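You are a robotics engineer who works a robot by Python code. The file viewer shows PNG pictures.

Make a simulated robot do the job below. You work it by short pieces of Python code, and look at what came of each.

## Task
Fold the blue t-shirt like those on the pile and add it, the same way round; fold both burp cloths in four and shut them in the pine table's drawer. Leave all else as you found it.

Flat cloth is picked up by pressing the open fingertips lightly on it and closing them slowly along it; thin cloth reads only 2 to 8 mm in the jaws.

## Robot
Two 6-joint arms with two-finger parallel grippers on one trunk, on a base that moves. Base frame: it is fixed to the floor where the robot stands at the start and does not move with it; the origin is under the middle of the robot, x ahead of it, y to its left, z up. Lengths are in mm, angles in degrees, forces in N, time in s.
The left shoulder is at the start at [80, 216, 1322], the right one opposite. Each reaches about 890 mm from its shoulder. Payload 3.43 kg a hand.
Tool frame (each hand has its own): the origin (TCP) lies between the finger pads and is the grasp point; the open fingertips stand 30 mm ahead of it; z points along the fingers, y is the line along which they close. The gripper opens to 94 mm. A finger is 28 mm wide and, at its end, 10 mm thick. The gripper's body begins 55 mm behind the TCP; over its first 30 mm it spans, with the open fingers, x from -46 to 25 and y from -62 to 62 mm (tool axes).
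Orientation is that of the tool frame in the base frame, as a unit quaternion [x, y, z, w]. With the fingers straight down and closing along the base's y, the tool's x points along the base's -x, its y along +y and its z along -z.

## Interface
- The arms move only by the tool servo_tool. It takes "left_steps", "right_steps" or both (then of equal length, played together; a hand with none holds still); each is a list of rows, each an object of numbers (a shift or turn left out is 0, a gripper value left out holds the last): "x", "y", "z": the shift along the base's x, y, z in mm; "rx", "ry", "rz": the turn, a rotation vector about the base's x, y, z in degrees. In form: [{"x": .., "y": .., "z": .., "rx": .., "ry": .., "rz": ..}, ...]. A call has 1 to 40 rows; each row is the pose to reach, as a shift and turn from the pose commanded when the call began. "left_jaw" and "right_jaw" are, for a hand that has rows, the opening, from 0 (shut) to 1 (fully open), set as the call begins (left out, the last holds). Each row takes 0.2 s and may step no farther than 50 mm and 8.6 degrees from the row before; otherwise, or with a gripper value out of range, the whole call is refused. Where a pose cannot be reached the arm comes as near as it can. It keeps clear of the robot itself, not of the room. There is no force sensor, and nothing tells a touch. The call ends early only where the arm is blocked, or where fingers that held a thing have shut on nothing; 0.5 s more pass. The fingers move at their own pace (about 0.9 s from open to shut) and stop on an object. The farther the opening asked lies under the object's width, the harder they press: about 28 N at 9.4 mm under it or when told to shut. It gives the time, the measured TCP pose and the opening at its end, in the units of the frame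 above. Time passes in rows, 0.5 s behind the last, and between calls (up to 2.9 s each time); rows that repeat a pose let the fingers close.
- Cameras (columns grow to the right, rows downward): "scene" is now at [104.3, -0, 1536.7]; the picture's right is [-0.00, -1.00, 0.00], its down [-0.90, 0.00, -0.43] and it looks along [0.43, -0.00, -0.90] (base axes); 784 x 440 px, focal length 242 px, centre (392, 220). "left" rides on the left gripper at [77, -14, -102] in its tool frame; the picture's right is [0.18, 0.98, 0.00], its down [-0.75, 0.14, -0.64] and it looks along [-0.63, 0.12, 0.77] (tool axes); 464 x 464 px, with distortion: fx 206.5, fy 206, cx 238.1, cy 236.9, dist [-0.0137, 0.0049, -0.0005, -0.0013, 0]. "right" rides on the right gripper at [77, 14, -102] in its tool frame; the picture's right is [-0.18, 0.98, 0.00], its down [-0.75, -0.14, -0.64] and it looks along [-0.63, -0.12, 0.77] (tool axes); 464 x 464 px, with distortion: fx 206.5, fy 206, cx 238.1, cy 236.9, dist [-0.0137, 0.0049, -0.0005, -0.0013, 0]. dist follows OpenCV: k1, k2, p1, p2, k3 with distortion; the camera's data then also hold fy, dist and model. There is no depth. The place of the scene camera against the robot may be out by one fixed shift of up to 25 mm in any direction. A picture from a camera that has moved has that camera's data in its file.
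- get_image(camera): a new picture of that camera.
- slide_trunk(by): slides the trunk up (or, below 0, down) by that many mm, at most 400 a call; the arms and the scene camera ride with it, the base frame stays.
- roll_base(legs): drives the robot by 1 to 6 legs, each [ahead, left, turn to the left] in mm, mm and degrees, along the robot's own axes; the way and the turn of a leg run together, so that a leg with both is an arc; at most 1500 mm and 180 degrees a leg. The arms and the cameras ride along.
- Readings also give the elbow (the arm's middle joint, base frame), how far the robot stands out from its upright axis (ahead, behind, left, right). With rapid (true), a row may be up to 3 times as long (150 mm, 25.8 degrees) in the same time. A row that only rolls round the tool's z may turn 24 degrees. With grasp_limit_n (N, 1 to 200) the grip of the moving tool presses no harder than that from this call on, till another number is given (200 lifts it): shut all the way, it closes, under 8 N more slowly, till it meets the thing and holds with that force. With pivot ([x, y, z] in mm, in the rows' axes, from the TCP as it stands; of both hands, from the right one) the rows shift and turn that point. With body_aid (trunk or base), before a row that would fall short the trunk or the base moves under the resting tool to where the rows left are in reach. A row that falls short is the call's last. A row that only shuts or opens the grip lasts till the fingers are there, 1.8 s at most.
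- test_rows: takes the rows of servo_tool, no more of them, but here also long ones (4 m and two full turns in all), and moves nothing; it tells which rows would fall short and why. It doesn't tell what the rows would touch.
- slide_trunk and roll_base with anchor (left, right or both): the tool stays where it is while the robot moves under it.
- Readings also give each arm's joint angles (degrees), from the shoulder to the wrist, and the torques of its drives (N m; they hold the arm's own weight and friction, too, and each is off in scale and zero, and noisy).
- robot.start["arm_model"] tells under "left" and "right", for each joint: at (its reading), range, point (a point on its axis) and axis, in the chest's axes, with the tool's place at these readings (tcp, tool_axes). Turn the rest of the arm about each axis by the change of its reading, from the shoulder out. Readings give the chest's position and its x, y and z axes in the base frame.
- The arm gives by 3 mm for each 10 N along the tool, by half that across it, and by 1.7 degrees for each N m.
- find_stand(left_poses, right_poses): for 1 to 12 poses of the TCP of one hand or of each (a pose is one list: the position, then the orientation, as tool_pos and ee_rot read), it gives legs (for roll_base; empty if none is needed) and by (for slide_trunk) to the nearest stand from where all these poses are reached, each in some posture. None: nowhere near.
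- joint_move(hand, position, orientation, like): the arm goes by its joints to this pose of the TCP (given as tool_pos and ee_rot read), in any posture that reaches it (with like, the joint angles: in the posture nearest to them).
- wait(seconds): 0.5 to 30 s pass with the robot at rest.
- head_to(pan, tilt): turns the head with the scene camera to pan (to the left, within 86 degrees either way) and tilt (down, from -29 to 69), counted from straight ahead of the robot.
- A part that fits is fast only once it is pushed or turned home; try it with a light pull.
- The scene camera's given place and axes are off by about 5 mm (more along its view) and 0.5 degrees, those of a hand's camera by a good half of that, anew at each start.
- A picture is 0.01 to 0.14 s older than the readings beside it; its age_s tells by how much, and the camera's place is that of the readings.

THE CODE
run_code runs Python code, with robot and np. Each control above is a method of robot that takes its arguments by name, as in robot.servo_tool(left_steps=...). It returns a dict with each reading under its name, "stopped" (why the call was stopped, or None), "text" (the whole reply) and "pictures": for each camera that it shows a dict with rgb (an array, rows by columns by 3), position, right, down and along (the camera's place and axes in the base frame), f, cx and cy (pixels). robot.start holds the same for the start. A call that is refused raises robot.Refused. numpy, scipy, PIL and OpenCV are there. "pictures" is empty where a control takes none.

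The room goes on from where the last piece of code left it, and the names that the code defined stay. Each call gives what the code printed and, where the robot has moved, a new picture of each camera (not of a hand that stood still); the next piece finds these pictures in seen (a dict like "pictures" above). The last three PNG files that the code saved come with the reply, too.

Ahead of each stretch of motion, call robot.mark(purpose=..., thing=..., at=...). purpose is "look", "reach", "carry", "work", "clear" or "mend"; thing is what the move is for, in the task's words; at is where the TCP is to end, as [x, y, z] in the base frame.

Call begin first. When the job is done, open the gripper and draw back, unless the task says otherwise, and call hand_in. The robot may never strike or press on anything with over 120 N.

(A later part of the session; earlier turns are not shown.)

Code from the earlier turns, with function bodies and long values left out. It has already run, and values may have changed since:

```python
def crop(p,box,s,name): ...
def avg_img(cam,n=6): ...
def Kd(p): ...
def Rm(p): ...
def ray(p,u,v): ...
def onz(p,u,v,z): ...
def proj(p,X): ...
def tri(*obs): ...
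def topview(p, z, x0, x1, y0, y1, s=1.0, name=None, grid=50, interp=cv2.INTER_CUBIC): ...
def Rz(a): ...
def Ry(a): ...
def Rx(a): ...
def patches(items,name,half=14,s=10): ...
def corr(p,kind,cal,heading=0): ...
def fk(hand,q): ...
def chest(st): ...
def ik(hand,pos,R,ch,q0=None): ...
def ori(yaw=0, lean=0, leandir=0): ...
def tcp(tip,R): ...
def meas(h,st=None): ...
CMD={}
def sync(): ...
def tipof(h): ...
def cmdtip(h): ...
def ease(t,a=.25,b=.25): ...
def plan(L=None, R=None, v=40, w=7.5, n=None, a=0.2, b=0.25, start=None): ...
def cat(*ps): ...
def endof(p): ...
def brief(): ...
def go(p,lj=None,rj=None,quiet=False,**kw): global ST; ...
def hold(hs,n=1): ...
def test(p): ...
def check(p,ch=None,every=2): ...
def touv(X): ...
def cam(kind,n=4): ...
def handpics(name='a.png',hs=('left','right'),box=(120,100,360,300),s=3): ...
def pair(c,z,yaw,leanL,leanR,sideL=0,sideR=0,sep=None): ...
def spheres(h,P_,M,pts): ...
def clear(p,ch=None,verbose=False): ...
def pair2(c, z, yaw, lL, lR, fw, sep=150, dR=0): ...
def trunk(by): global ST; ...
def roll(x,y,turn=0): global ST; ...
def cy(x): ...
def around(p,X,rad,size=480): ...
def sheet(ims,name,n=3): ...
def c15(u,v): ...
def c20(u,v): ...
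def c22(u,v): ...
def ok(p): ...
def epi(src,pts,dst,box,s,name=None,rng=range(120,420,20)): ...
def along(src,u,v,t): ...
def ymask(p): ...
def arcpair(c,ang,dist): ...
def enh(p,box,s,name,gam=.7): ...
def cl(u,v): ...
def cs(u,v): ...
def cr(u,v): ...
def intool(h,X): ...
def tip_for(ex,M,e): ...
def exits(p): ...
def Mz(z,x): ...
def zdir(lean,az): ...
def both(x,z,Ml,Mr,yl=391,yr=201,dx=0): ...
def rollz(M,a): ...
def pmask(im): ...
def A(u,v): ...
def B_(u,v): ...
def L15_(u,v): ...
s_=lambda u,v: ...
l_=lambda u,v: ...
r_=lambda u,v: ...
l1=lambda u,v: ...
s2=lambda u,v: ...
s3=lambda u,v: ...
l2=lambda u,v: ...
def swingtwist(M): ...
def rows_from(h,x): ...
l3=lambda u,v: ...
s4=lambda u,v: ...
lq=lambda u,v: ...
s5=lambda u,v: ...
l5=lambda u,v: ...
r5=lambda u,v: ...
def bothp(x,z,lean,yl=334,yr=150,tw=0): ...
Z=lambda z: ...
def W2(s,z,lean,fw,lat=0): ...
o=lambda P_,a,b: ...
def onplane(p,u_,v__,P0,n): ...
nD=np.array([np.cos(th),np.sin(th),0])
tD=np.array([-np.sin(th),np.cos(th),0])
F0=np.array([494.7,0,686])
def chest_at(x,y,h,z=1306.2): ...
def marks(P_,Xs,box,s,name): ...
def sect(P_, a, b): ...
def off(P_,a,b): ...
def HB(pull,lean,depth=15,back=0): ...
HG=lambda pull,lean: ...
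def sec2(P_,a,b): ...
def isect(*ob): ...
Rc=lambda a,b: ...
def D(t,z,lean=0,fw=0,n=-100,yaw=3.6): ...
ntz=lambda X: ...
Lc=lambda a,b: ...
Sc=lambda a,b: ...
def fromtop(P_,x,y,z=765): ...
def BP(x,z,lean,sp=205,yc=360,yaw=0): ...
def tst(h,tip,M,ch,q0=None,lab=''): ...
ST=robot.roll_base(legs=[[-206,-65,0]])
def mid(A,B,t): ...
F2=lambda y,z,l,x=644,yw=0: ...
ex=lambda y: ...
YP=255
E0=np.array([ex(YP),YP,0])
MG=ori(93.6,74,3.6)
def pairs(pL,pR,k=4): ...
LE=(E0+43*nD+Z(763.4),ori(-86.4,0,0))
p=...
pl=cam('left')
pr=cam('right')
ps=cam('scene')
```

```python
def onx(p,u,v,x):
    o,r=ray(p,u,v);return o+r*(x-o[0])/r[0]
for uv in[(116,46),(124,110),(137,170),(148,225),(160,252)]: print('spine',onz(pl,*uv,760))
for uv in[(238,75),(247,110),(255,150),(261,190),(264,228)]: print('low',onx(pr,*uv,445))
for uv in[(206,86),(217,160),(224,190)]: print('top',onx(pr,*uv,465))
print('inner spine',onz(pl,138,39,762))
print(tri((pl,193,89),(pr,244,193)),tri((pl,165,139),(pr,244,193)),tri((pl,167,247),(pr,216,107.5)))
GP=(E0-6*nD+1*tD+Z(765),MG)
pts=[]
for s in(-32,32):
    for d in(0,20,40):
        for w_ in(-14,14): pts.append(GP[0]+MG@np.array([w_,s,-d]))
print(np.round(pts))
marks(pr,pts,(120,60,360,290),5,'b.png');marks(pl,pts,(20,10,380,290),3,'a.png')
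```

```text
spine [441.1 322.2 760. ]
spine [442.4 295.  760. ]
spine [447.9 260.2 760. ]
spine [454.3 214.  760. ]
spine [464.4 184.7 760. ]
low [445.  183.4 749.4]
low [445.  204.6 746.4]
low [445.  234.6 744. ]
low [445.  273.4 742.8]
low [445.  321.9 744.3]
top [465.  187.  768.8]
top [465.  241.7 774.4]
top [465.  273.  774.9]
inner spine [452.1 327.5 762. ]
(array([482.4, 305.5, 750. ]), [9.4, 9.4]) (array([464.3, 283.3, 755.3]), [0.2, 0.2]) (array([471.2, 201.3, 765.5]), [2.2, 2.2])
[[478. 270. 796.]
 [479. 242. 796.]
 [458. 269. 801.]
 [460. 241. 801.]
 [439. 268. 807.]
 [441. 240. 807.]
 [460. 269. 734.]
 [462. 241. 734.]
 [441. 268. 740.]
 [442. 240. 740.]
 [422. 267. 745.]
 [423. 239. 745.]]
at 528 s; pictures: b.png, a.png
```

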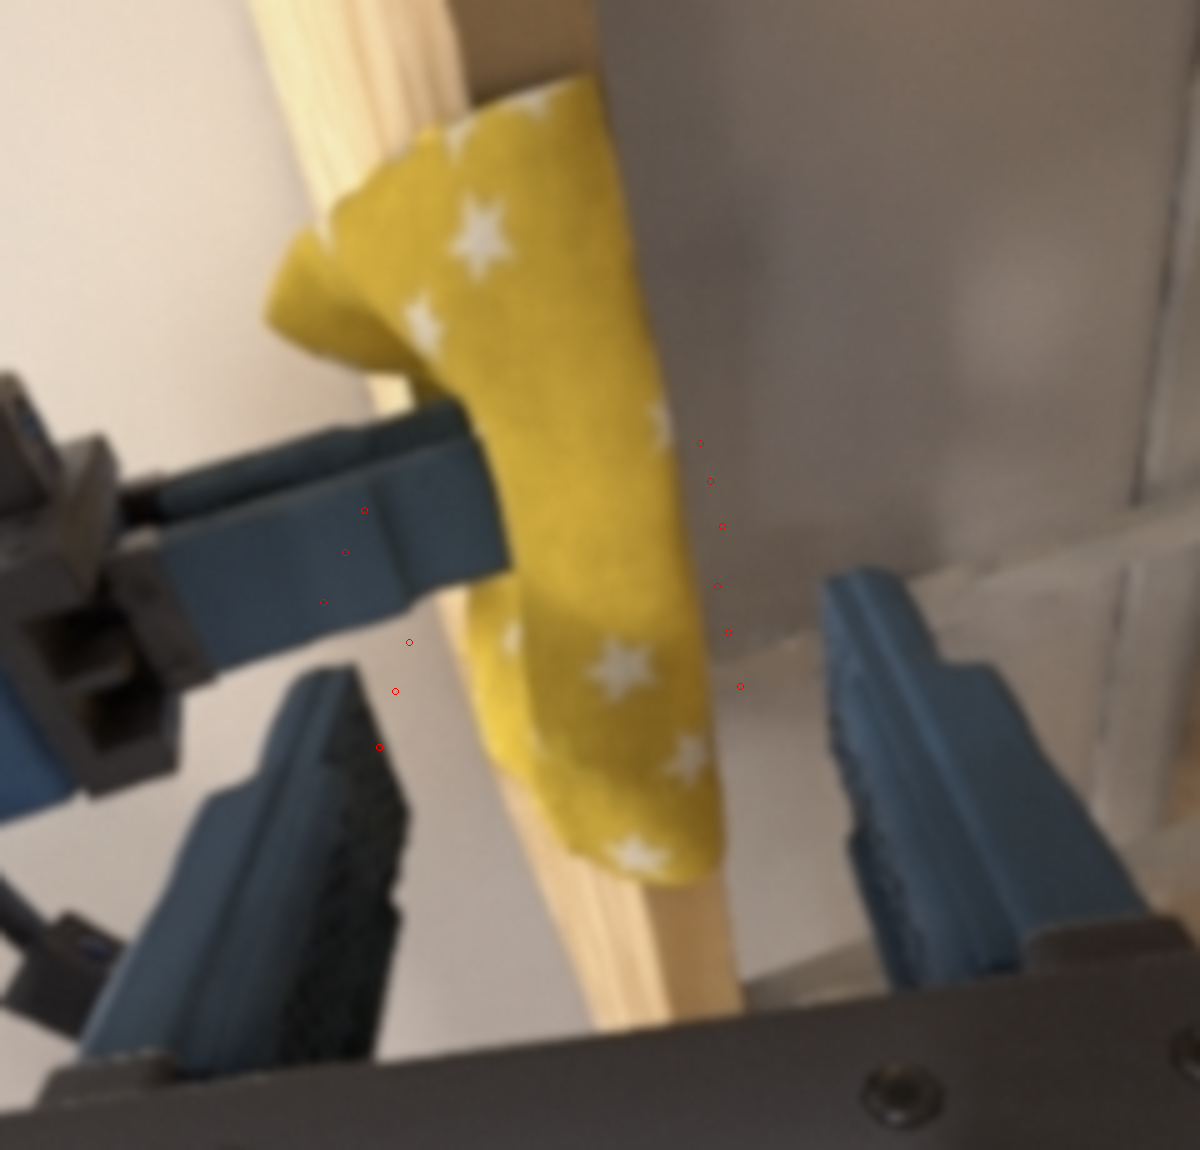

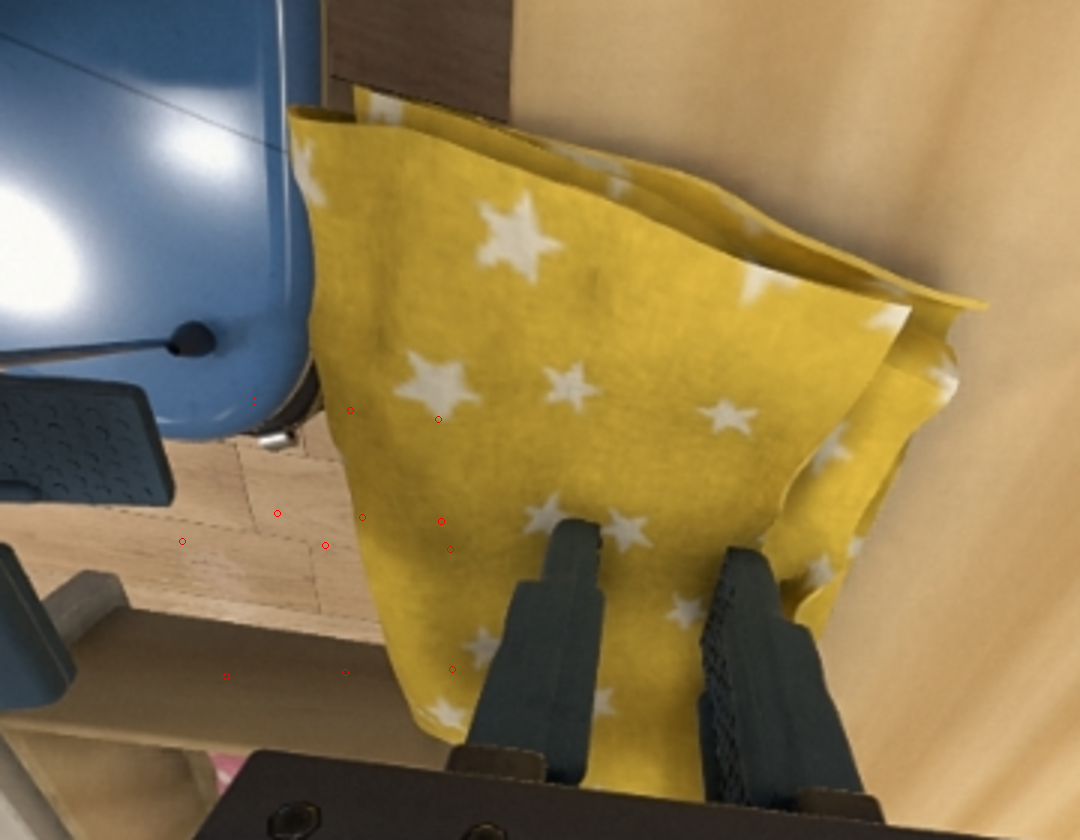

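```python
MG=ori(94.5,79,4.5)
G0=E0-5.5*nD+0.5*tD
p=plan(L=[(E0+41*nD+Z(763.4),ori(-86.4,0,0)),(E0+39.5*nD+Z(763.6),ori(-86.4,0,0))],R=[(G0-34*nD+Z(758),ori(94.2,78,4.2)),(G0+Z(757),MG)],v=11,w=4,a=.2,b=.4)
print(len(p['left']));clear(p);assert ok(p)
robot.mark(purpose='reach',thing='spine of the folded yellow burp cloth',at=[float(x) for x in tcp(G0+Z(763),MG)])
go(p,rj=62)
pl=cam('left');pr=cam('right')
enh(pl,(60,10,380,290),3,'a.png',gam=1);enh(pr,(120,30,360,290),4,'b.png',gam=1)
```

```text
10
arm gap [49, 52, 56, 59, 60, 50, 41, 34, 30, 29]
over table [81, 81, 81, 81, 81, 81, 81, 81, 81, 81]
t 530.1 stopped None chest [3.2, 286.6, 1240.5]
  left tip [516.4 257.9 764.7] cmd [515.1 257.5 763.6] w 28.1 q [-25.1, 21.6, 0.0, 90.0, 0.0, -111.1, -56.4] tq [0.04, 13.4, 0.61, 5.05, 0.18, -0.3, 0.06] elbow [246.0, 412.0, 917.0]
  right tip [469.9 254.6 756.7] cmd [470.1 255.2 757. ] w 60.8 q [-49.0, -16.2, 0.0, 98.2, -82.4, -39.2, -0.8] tq [0.03, 4.89, 0.14, 7.32, -0.79, -0.02, 0.01] elbow [19.0, 19.0, 882.0]
at 530 s; pictures: scene, right, a.png, b.png
```

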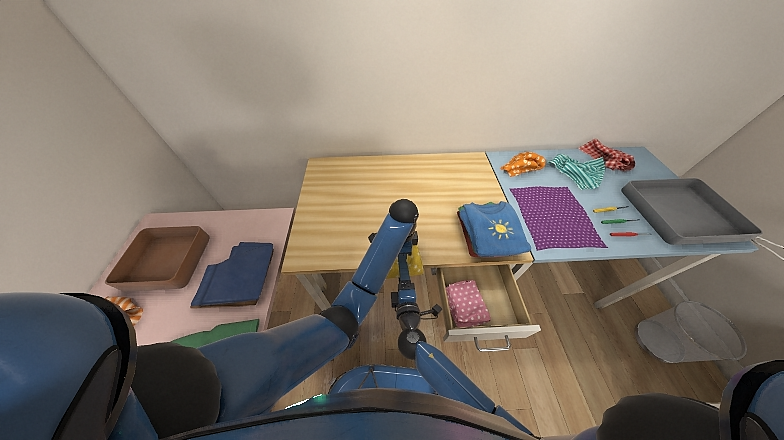

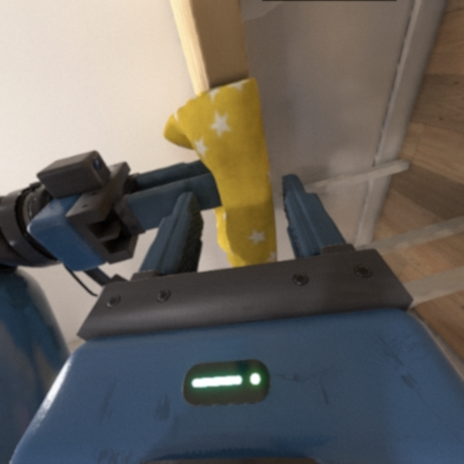

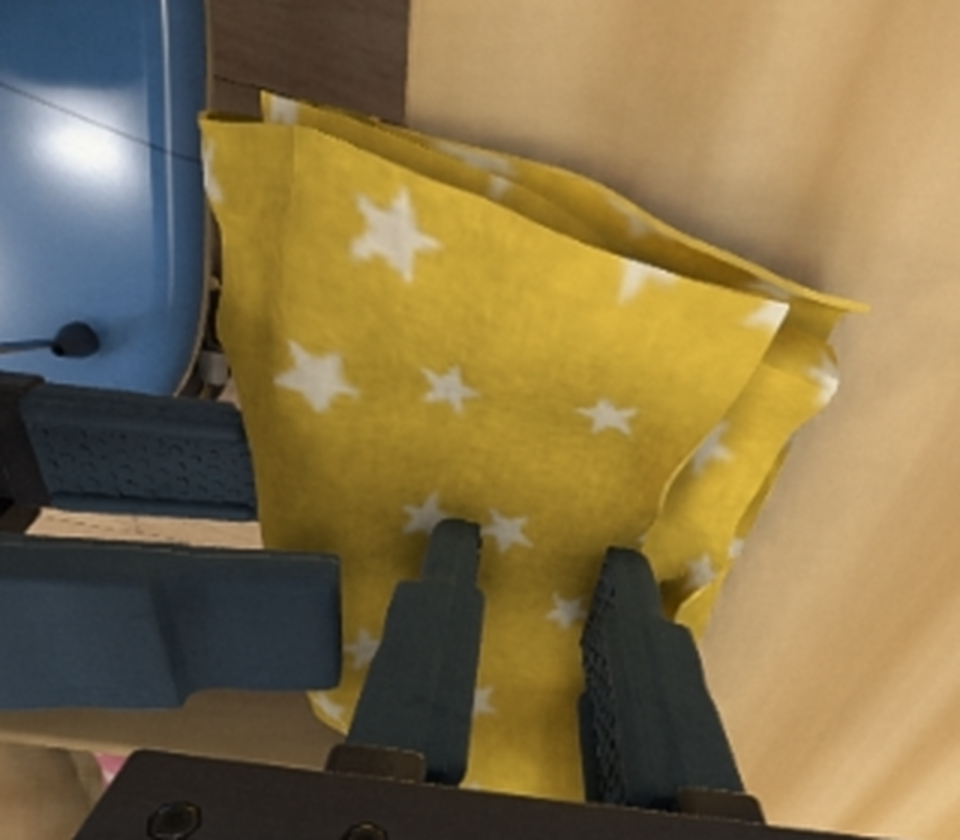

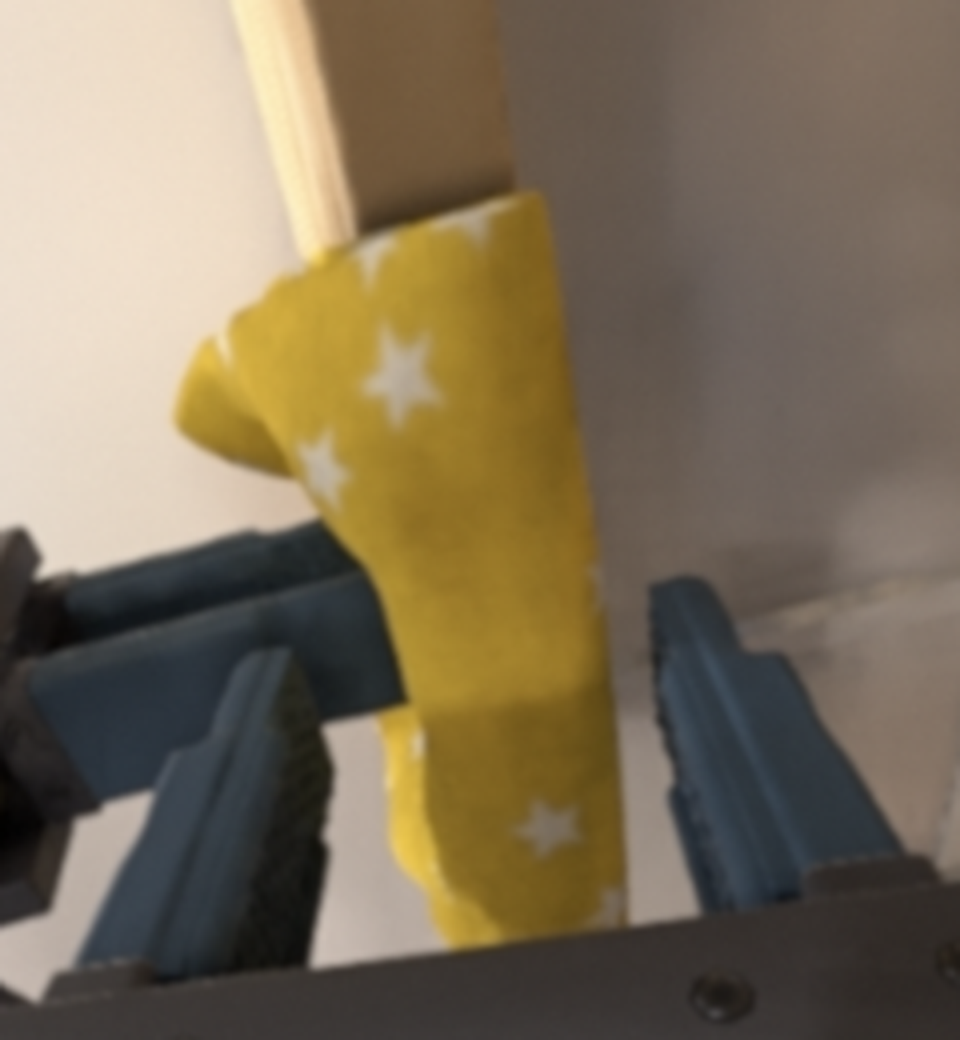

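```python
for uv in[(127,48),(133,110),(143,160),(147,188)]: print('spine',onz(pl,*uv,748),onz(pl,*uv,740))
for uv in[(256,80),(263,120),(270,165),(273,200),(275,240)]: print('low',onx(pr,*uv,450),onx(pr,*uv,460))
print(tri((pl,165,136),(pr,257,237)),tri((pl,166,248),(pr,220,124.5)))
print(pl['position'],pr['position'])
```

```text
spine [438.9 321.9 748. ] [435.8 321.4 740. ]
spine [440.2 293.  748. ] [437.2 291.  740. ]
spine [445.2 262.5 748. ] [442.4 258.8 740. ]
spine [447.5 240.6 748. ] [444.9 235.7 740. ]
low [450.  184.2 741.1] [460.  185.6 738.5]
low [450.  199.9 739.5] [460.  202.8 736.8]
low [450.  222.9 737.7] [460.  228.  734.8]
low [450.  246.2 737.3] [460.  253.6 734.3]
low [450.  282.3 737.7] [460.  293.3 734.8]
(array([459.7, 283.4, 749.3]), [0.4, 0.4]) (array([466.7, 198.4, 761.4]), [4.3, 4.3])
[495.9 330.7 895.4] [346.6 169.4 768. ]
at 530 s; pictures: none, as the robot has not moved
```

```python
seq=[(-2,759),(-4,761.5),(-4,763.5),(-2.5,764.5),(-1,765),(-.5,765)]
p={'right':[(tcp(G0+a*nD+Z(z),MG),MG) for a,z in seq]};assert ok(p)
go(p,rj=0,grasp_limit_n=25)
pl=cam('left');pr=cam('right')
enh(pl,(60,10,380,290),3,'a.png',gam=1);enh(pr,(120,30,360,290),4,'b.png',gam=1)
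```

```text
t 531.7 stopped None chest [3.2, 286.5, 1240.6]
  left tip [515.7 257.7 764.5] cmd [515.1 257.5 763.6] w 28.1 q [-25.1, 21.5, 0.0, 90.1, 0.0, -111.1, -56.3] tq [-0.09, 11.52, 0.49, 4.53, 0.14, -0.48, 0.01] elbow [246.0, 412.0, 917.0]
  right tip [469.2 254.4 764.3] cmd [469.6 255.1 765. ] w 9.4 q [-49.0, -16.6, 0.0, 100.0, -80.5, -39.5, -3.1] tq [0.16, 4.96, 0.11, 7.42, -0.87, 0.1, 0.02] elbow [17.0, 18.0, 883.0]
at 532 s; pictures: scene, right, a.png, b.png
```

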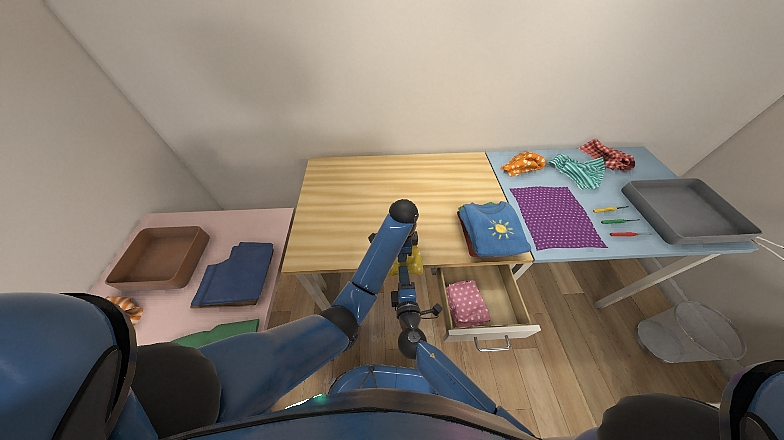

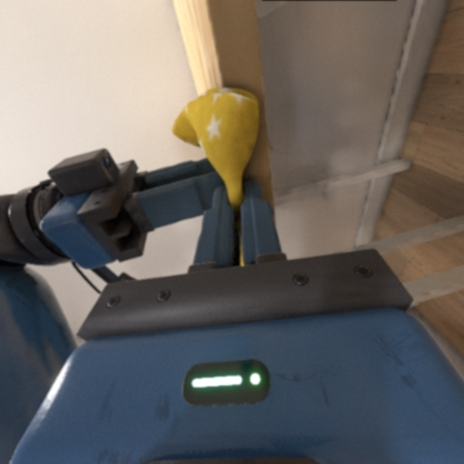

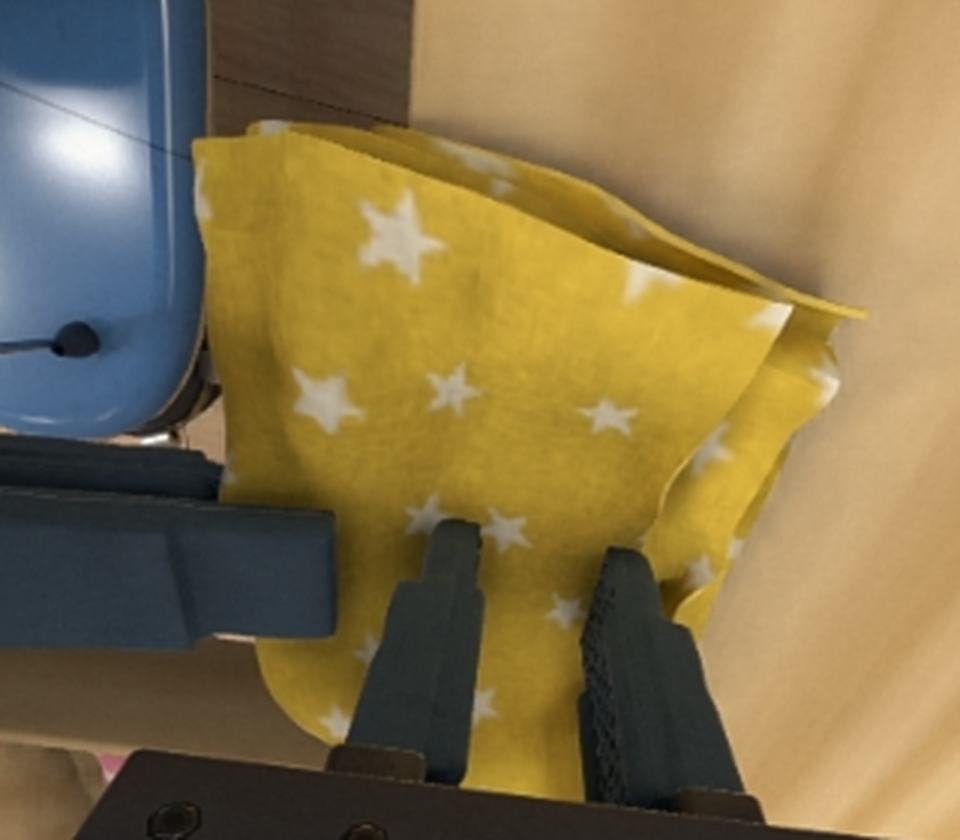

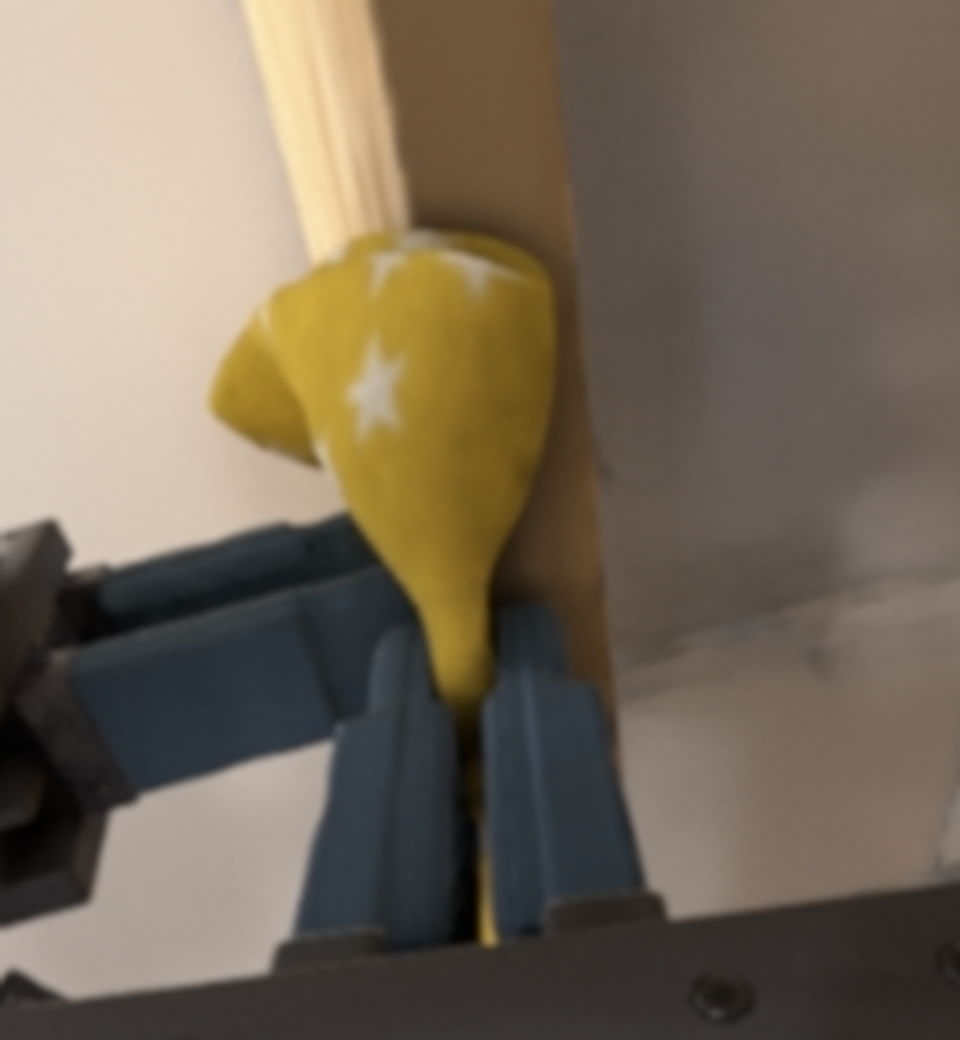

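```python
GR=lambda n,t,z,lean,yw=94.5:(E0+n*nD+t*tD+Z(z),ori(yw,lean,yw-90))
MLp=ori(-92,24,-50)
p=plan(L=[((519,259,795),ori(-86.4,1,0)),((540,310,822),ori(-88,10,-35)),((555,375,830),ori(-90,19,-46)),((560,425,832),MLp),((560,432,832),MLp)],
       R=[GR(-6,.5,765.5,79),GR(-6,.5,772,76),GR(-2,0,800,62),GR(6,-2,845,45),GR(4,-8,882,33)],v=24,w=6,a=.2,b=.3)
print(len(p['left']));clear(p);check(p,every=3);print(ok(p))
```

```text
16
arm gap [29, 34, 43, 57, 74, 87, 85, 87, 92, 102, 115, 123, 129, 135, 138, 139]
over table [85, 97, 112, 123, 129, 132, 132, 132, 130, 129, 128, 127, 127, 127, 127, 127]
ik err [0, 0, 1, 0, 0, 0, 0, 0, 0, 0, 0, 0, 0, 0, 0, 0]
left 0 [515. 258. 798.] q [ -25.   22.    0.   90.   -0. -112.  -57.] err 0.0 elbow [247. 411. 918.]
left 2 [519. 259. 826.] q [ -25.   23.    0.   94.   -1. -115.  -57.] err 1.8 elbow [252. 409. 921.]
left 3 [524. 273. 839.] q [ -23.   22.    0.   98.    0. -115.  -59.] err 1.0 elbow [249. 417. 918.]
left 6 [543. 345. 856.] q [ -12.   17.    0.  108.    6. -112.  -70.] err 0.0 elbow [234. 456. 904.]
left 9 [551. 411. 859.] q [   1.   14.    0.  112.   15. -109.  -80.] err 0.0 elbow [221. 486. 897.]
left 12 [552. 440. 859.] q [   6.   13.    0.  112.   19. -108.  -84.] err 0.0 elbow [217. 497. 896.]
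left 15 [552. 441. 859.] q [   6.   13.    0.  112.   20. -108.  -85.] err 0.0 elbow [217. 498. 896.]
right 0 [440. 253. 771.] q [-49. -16.   0. 100. -81. -40.  -3.] err 0.0 elbow [ 18.  18. 883.]
right 3 [440. 253. 773.] q [-49. -16.   0. 101. -77. -40.  -6.] err 0.0 elbow [ 17.  18. 883.]
right 6 [443. 253. 792.] q [-48. -16.   0. 109. -56. -44. -28.] err 0.0 elbow [ 17.  21. 882.]
right 9 [454. 253. 837.] q [-43. -10.   0. 121. -29. -65. -55.] err 0.0 elbow [ 44.  49. 877.]
right 12 [463. 249. 888.] q [-37.   2.   0. 126. -17. -93. -68.] err 0.0 elbow [107.  92. 880.]
right 15 [464. 246. 907.] q [ -36.    7.    0.  127.  -14. -103.  -71.] err 0.0 elbow [134. 106. 885.]
True
at 532 s; pictures: scene
```

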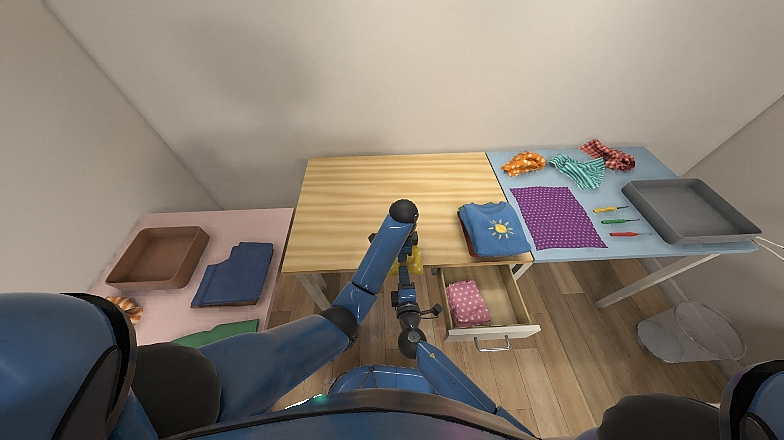

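```python
p=plan(L=[((520,259,793),ori(-86.4,3,0)),((542,310,820),ori(-88,11,-30)),((556,375,829),ori(-90,19,-46)),((560,425,832),MLp),((560,432,832),MLp)],
       R=[GR(-6,.5,765.5,79),GR(-6,.5,772,76),GR(-2,0,800,62),GR(6,-2,845,45),GR(4,-8,882,33)],v=22,w=5.5,a=.2,b=.3)
assert ok(p)
robot.mark(purpose='carry',thing='folded yellow burp cloth',at=[368,20,706])
go(p)
pl=cam('left');pr=cam('right');ps=cam('scene')
enh(pl,(100,150,400,400),3,'a.png',gam=1);enh(pr,(120,60,400,290),4,'b.png',gam=1);enh(ps,(350,210,550,360),6,'c.png',gam=1)
```

```text
t 535.5 stopped None chest [3.5, 286.7, 1240.5]
  left tip [560.  432.7 831.6] cmd [560. 432. 832.] w 28.1 q [6.1, 12.7, 0.0, 112.1, 19.5, -108.2, -84.6] tq [0.17, 11.56, 0.48, 5.31, 0.24, 0.41, 0.0] elbow [216.0, 498.0, 895.0]
  right tip [480.  247.1 881.4] cmd [480.1 247.3 882. ] w 5.9 q [-35.6, 6.6, 0.0, 127.3, -14.4, -102.9, -70.7] tq [-0.24, 10.41, 0.05, 6.12, -0.29, 0.62, 0.06] elbow [133.0, 105.0, 885.0]
at 536 s; pictures: scene, right, left, a.png, b.png, c.png
```

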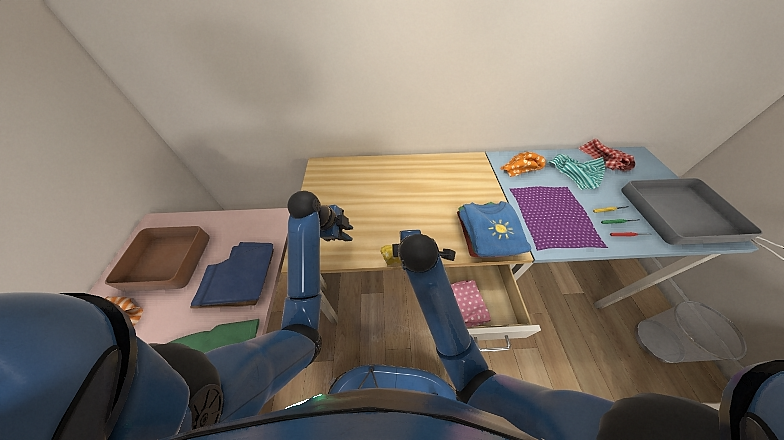

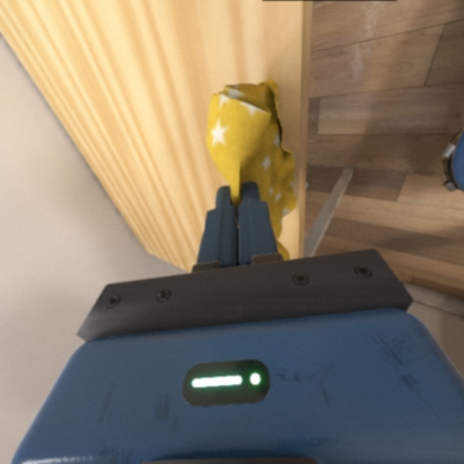

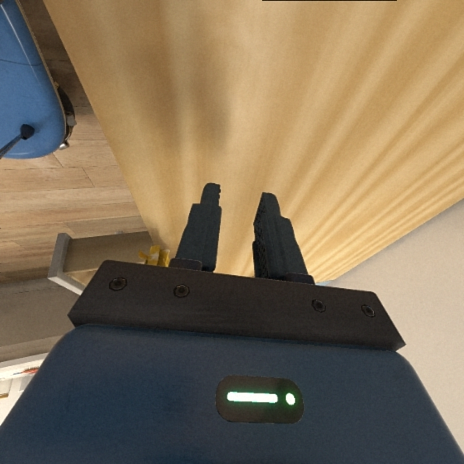

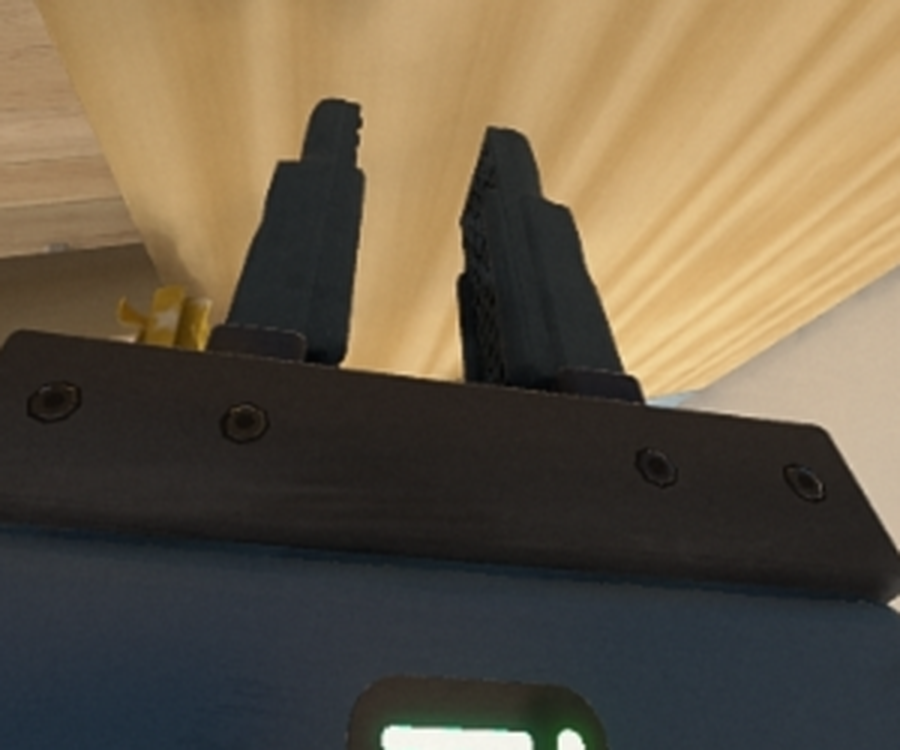

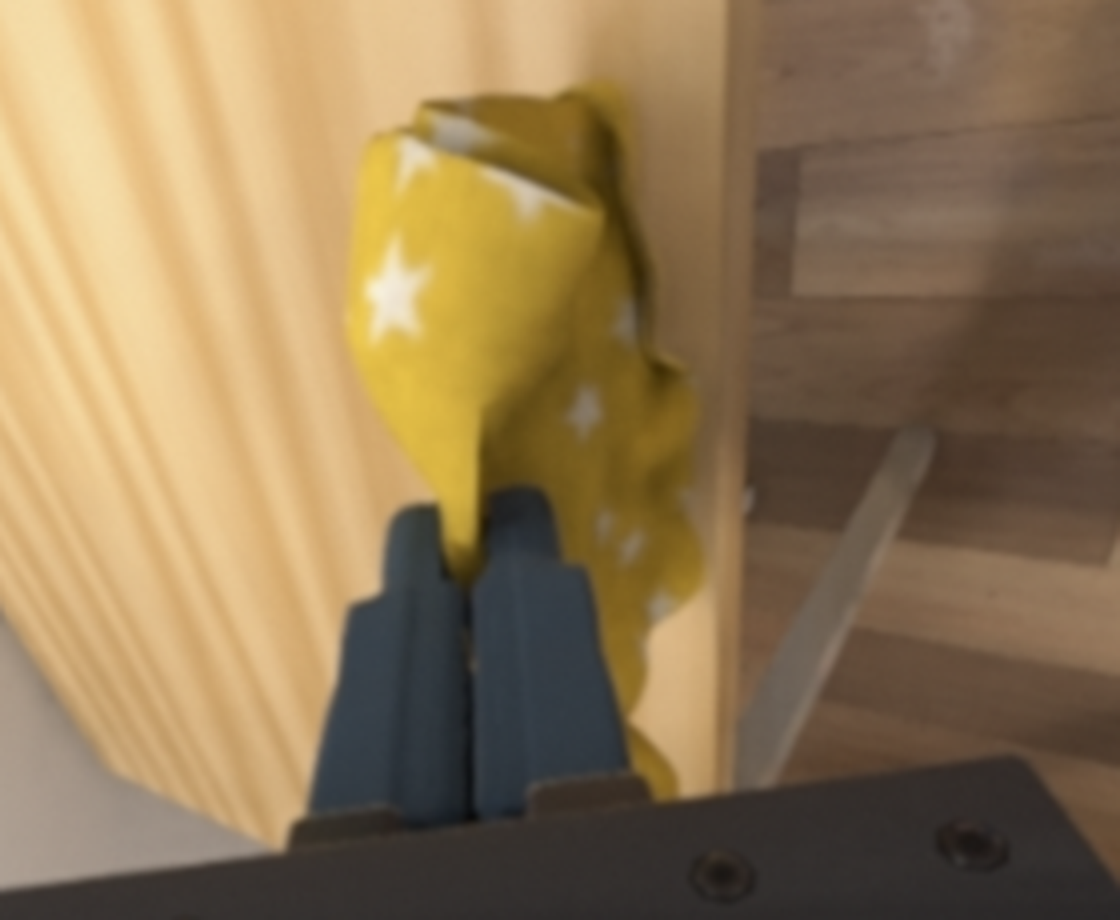

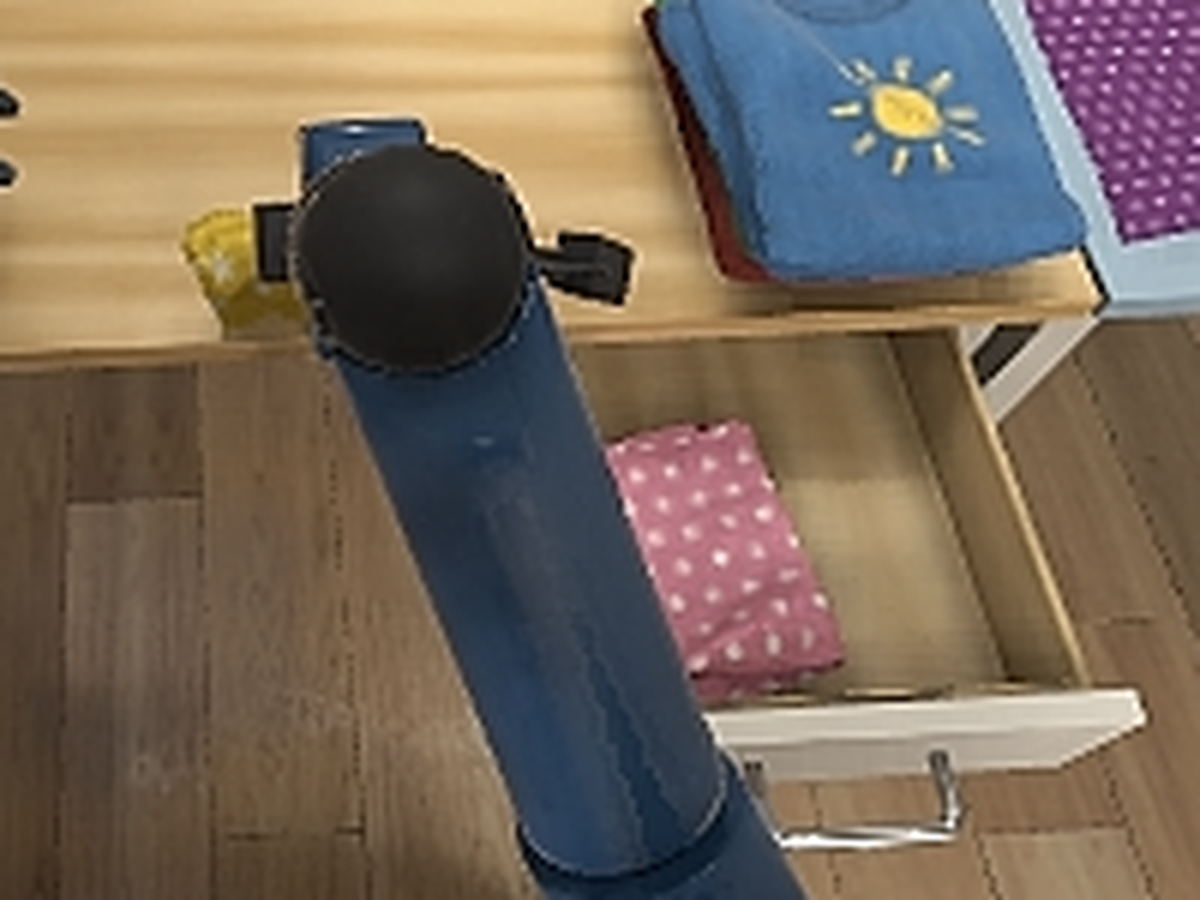

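```python
pl=cam('left',6);pr=cam('right',6);ps=cam('scene',6)
enh(pl,(130,235,180,275),20,'a.png',gam=.9);enh(pr,(195,70,315,270),6,'b.png',gam=.8);enh(ps,(372,235,412,275),22,'c.png',gam=.9)
print(ST['right_gripper_width'],pl['position'],pr['position'])
```

```text
5.9 [517.1 542.7 924.3] [403.8 165.7 982.9]
at 537 s; pictures: a.png, b.png, c.png
```

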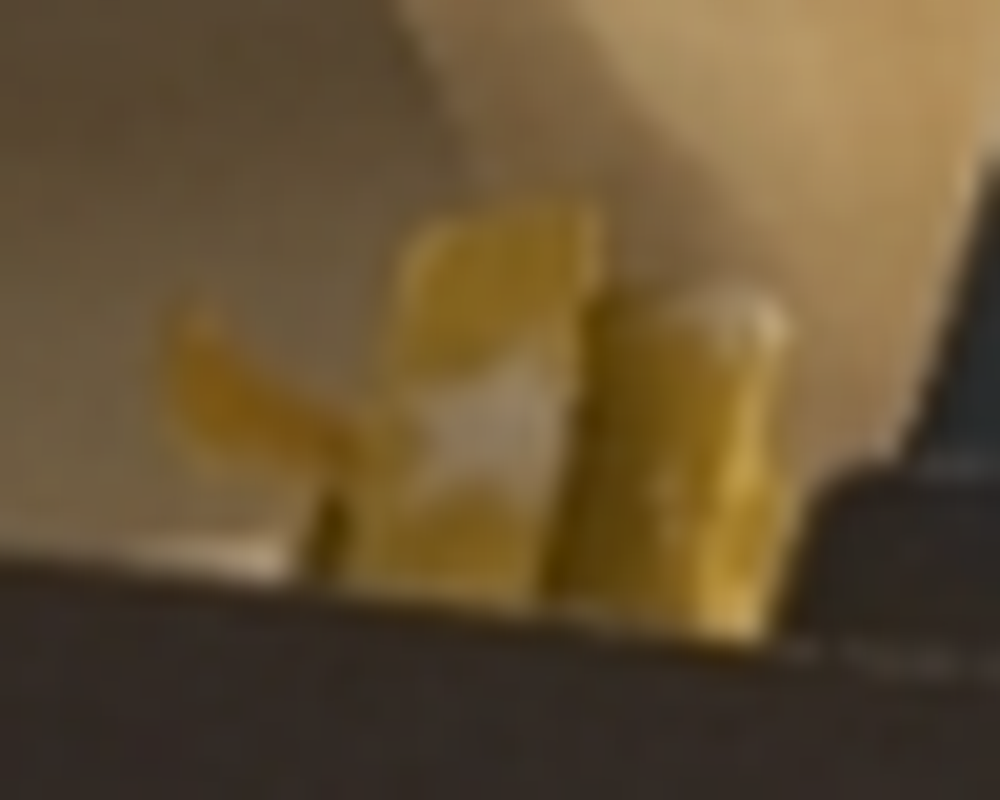

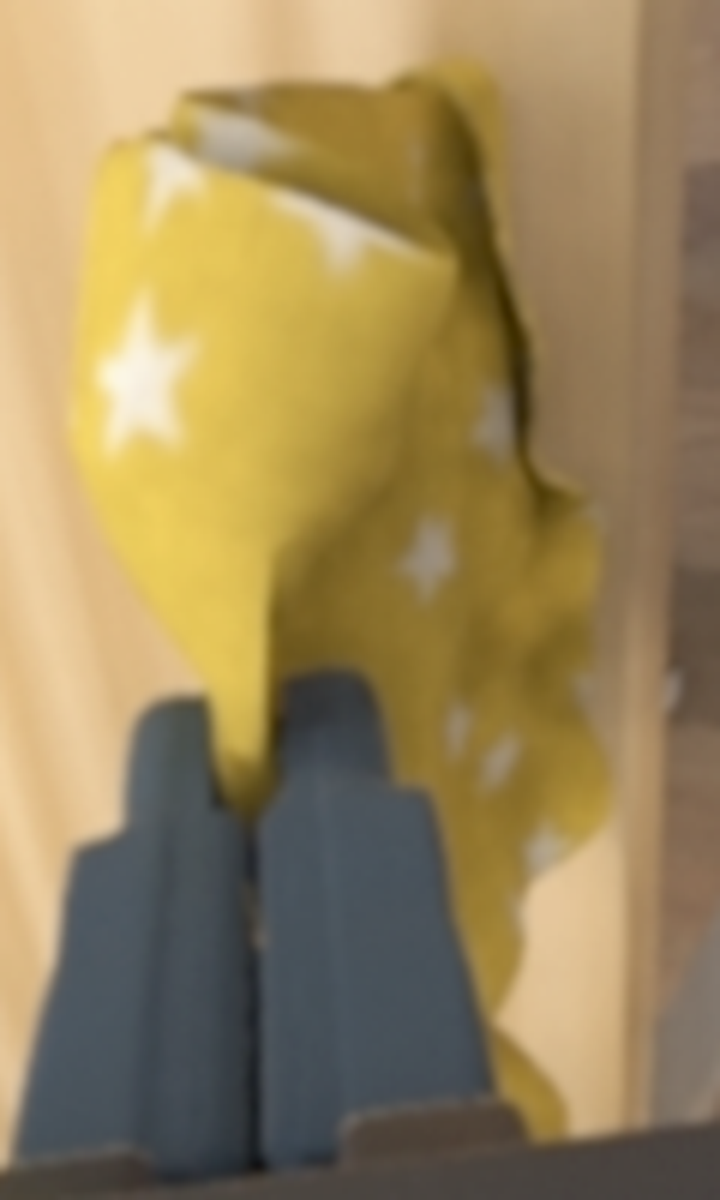

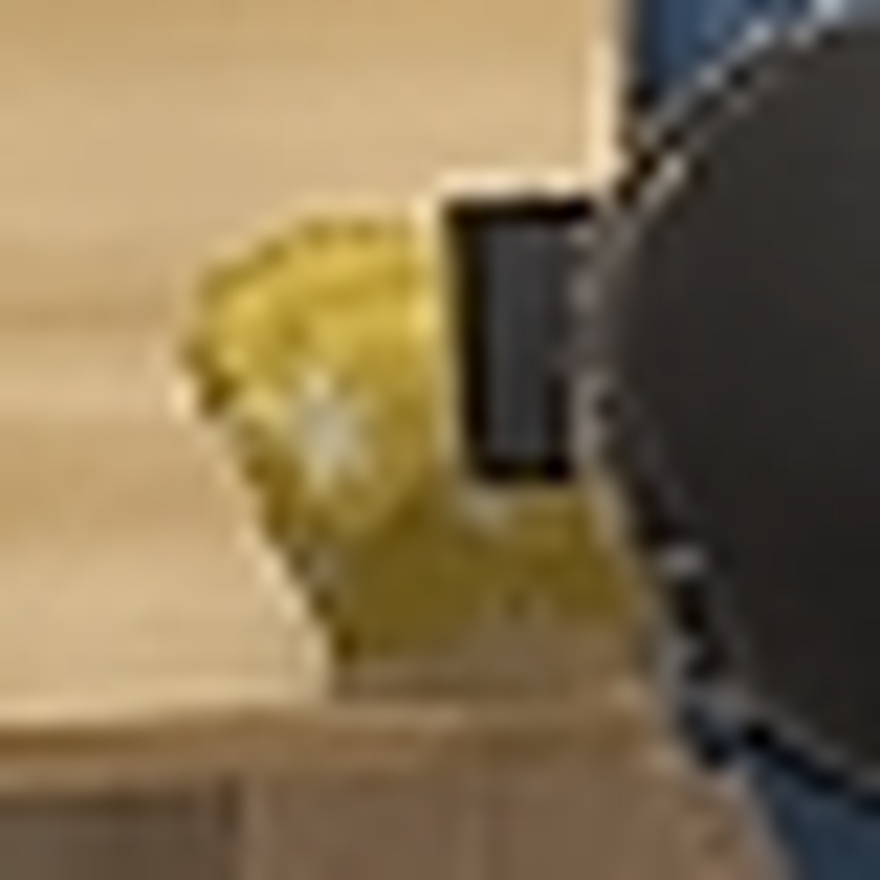

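```python
def ony(p,u,v,y):
    o,r=ray(p,u,v);return o+r*(y-o[1])/r[1]
for uv in[(139,249.5),(159,244.5),(168,249.5)]: print(ony(pl,*uv,312))
print(tri((pl,139,249.5),(ps,387.3,264.5)))
print('right bottom',onx(pr,274,80,492),onx(pr,274,80,485),onz(pr,274,80,775))
print('mid',onz(pr,294,157,780),onz(pr,296,203,780))
print('pinch depth',pr['position'])
# pink in drawer coordinates
for uv in[(350+745/6,210+420/6),(350+843/6,210+662/6),(350+612/6,210+445/6),(350+700/6,210+698/6)]: print('pink',ntz(onz(ps,uv[0]-.5,uv[1]-.5,658)))
for uv in[(350+1085/6,210+688/6),(350+720/6,210+708/6)]: print('front top inner',ntz(onz(ps,uv[0]-.5,uv[1]-.5,735)))
print('right rim',ntz(onz(ps,350+1000/6-.5,210+450/6-.5,718)))
print('table edge',ntz(np.array([ex(20),20,761])))
```

```text
[470.3 312.  797.9]
[492.4 312.  793.6]
[502.4 312.  801.6]
(array([468.2, 301.6, 792.2]), [0.0, 0.0])
right bottom [492.  187.8 798.9] [485.  186.1 813.5] [503.4 190.7 775. ]
mid [479.  255.4 780. ] [473.1 310.3 780. ]
pinch depth [403.8 165.7 982.9]
pink [-15.1 -10.2 658. ]
pink [-157.4  -27.4  658. ]
pink [-26.7  73.8 658. ]
pink [-171.9   55.4  658. ]
front top inner [-195.4 -112.   735. ]
front top inner [-195.3   69.7  735. ]
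right rim [ -65.7 -124.6  718. ]
table edge [ -3.6  20.3 761. ]
at 537 s; pictures: none, as the robot has not moved
```

```python
def DR(n,t,z,lean,yw=93.6):
    P_=F0+n*nD+t*tD;P_[2]=z;return (P_,ori(yw,lean,yw-90))
print(ntz(cmdtip('right')[0]))
p=plan(R=[DR(-40,215,876,33),DR(-62,125,852,33),DR(-60,45,826,33),DR(-48,28,796,33),DR(-38,28,769,34)],v=22,w=5,a=.25,b=.4)
print(len(p['right']));pp=dict(p);pp['left']=[CMD['left']]*len(p['right']);clear(pp);check(p,every=4);assert ok(p)
go(p)
pl=cam('left');pr=cam('right');ps=cam('scene')
enh(pr,(120,30,420,290),4,'b.png',gam=.8);enh(ps,(410,230,560,360),7,'c.png',gam=1)
```

```text
[  1.  247.7 882. ]
21
arm gap [140, 144, 151, 162, 176, 192, 210, 230, 250, 268, 289, 309, 321, 321, 321, 321, 321, 321, 321, 321, 321]
over table [127, 127, 127, 127, 127, 127, 127, 127, 127, 127, 127, 127, 127, 127, 127, 127, 127, 127, 127, 127, 127]
right 0 [462. 245. 907.] q [ -36.    7.    0.  127.  -14. -103.  -71.] err 0.0 elbow [133. 106. 885.]
right 4 [426. 213. 902.] q [ -34.   -1.    0.  135.  -14. -104.  -71.] err 0.0 elbow [ 94.  82. 878.]
right 8 [409. 134. 881.] q [-19. -10.   0. 140.  -6. -97. -81.] err 0.0 elbow [ 40.  58. 877.]
right 12 [414.  50. 857.] q [  1. -13.   0. 138.   5. -92. -97.] err 0.0 elbow [ 21.  69. 879.]
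right 16 [432.  24. 813.] q [   6.  -13.    0.  129.    8.  -83. -103.] err 0.0 elbow [ 23.  74. 879.]
right 20 [438.  25. 794.] q [   6.  -13.    0.  125.    8.  -79. -103.] err 0.0 elbow [ 21.  74. 879.]
t 541.3 stopped None chest [3.4, 286.5, 1240.5]
  left tip [559.9 432.1 830.9] cmd [560. 432. 832.] w 28.1 q [6.1, 12.7, 0.0, 112.1, 19.5, -108.1, -84.6] tq [0.51, 11.94, 0.31, 5.81, 0.37, 0.32, 0.07] elbow [216.0, 498.0, 895.0]
  right tip [454.8  25.4 767.9] cmd [455.   25.6 769. ] w 5.9 q [5.9, -13.1, 0.0, 124.9, 7.9, -78.7, -103.1] tq [-0.42, 5.41, 0.13, 7.35, 0.05, 0.6, 0.03] elbow [20.0, 74.0, 879.0]
at 541 s; pictures: scene, right, b.png, c.png
```

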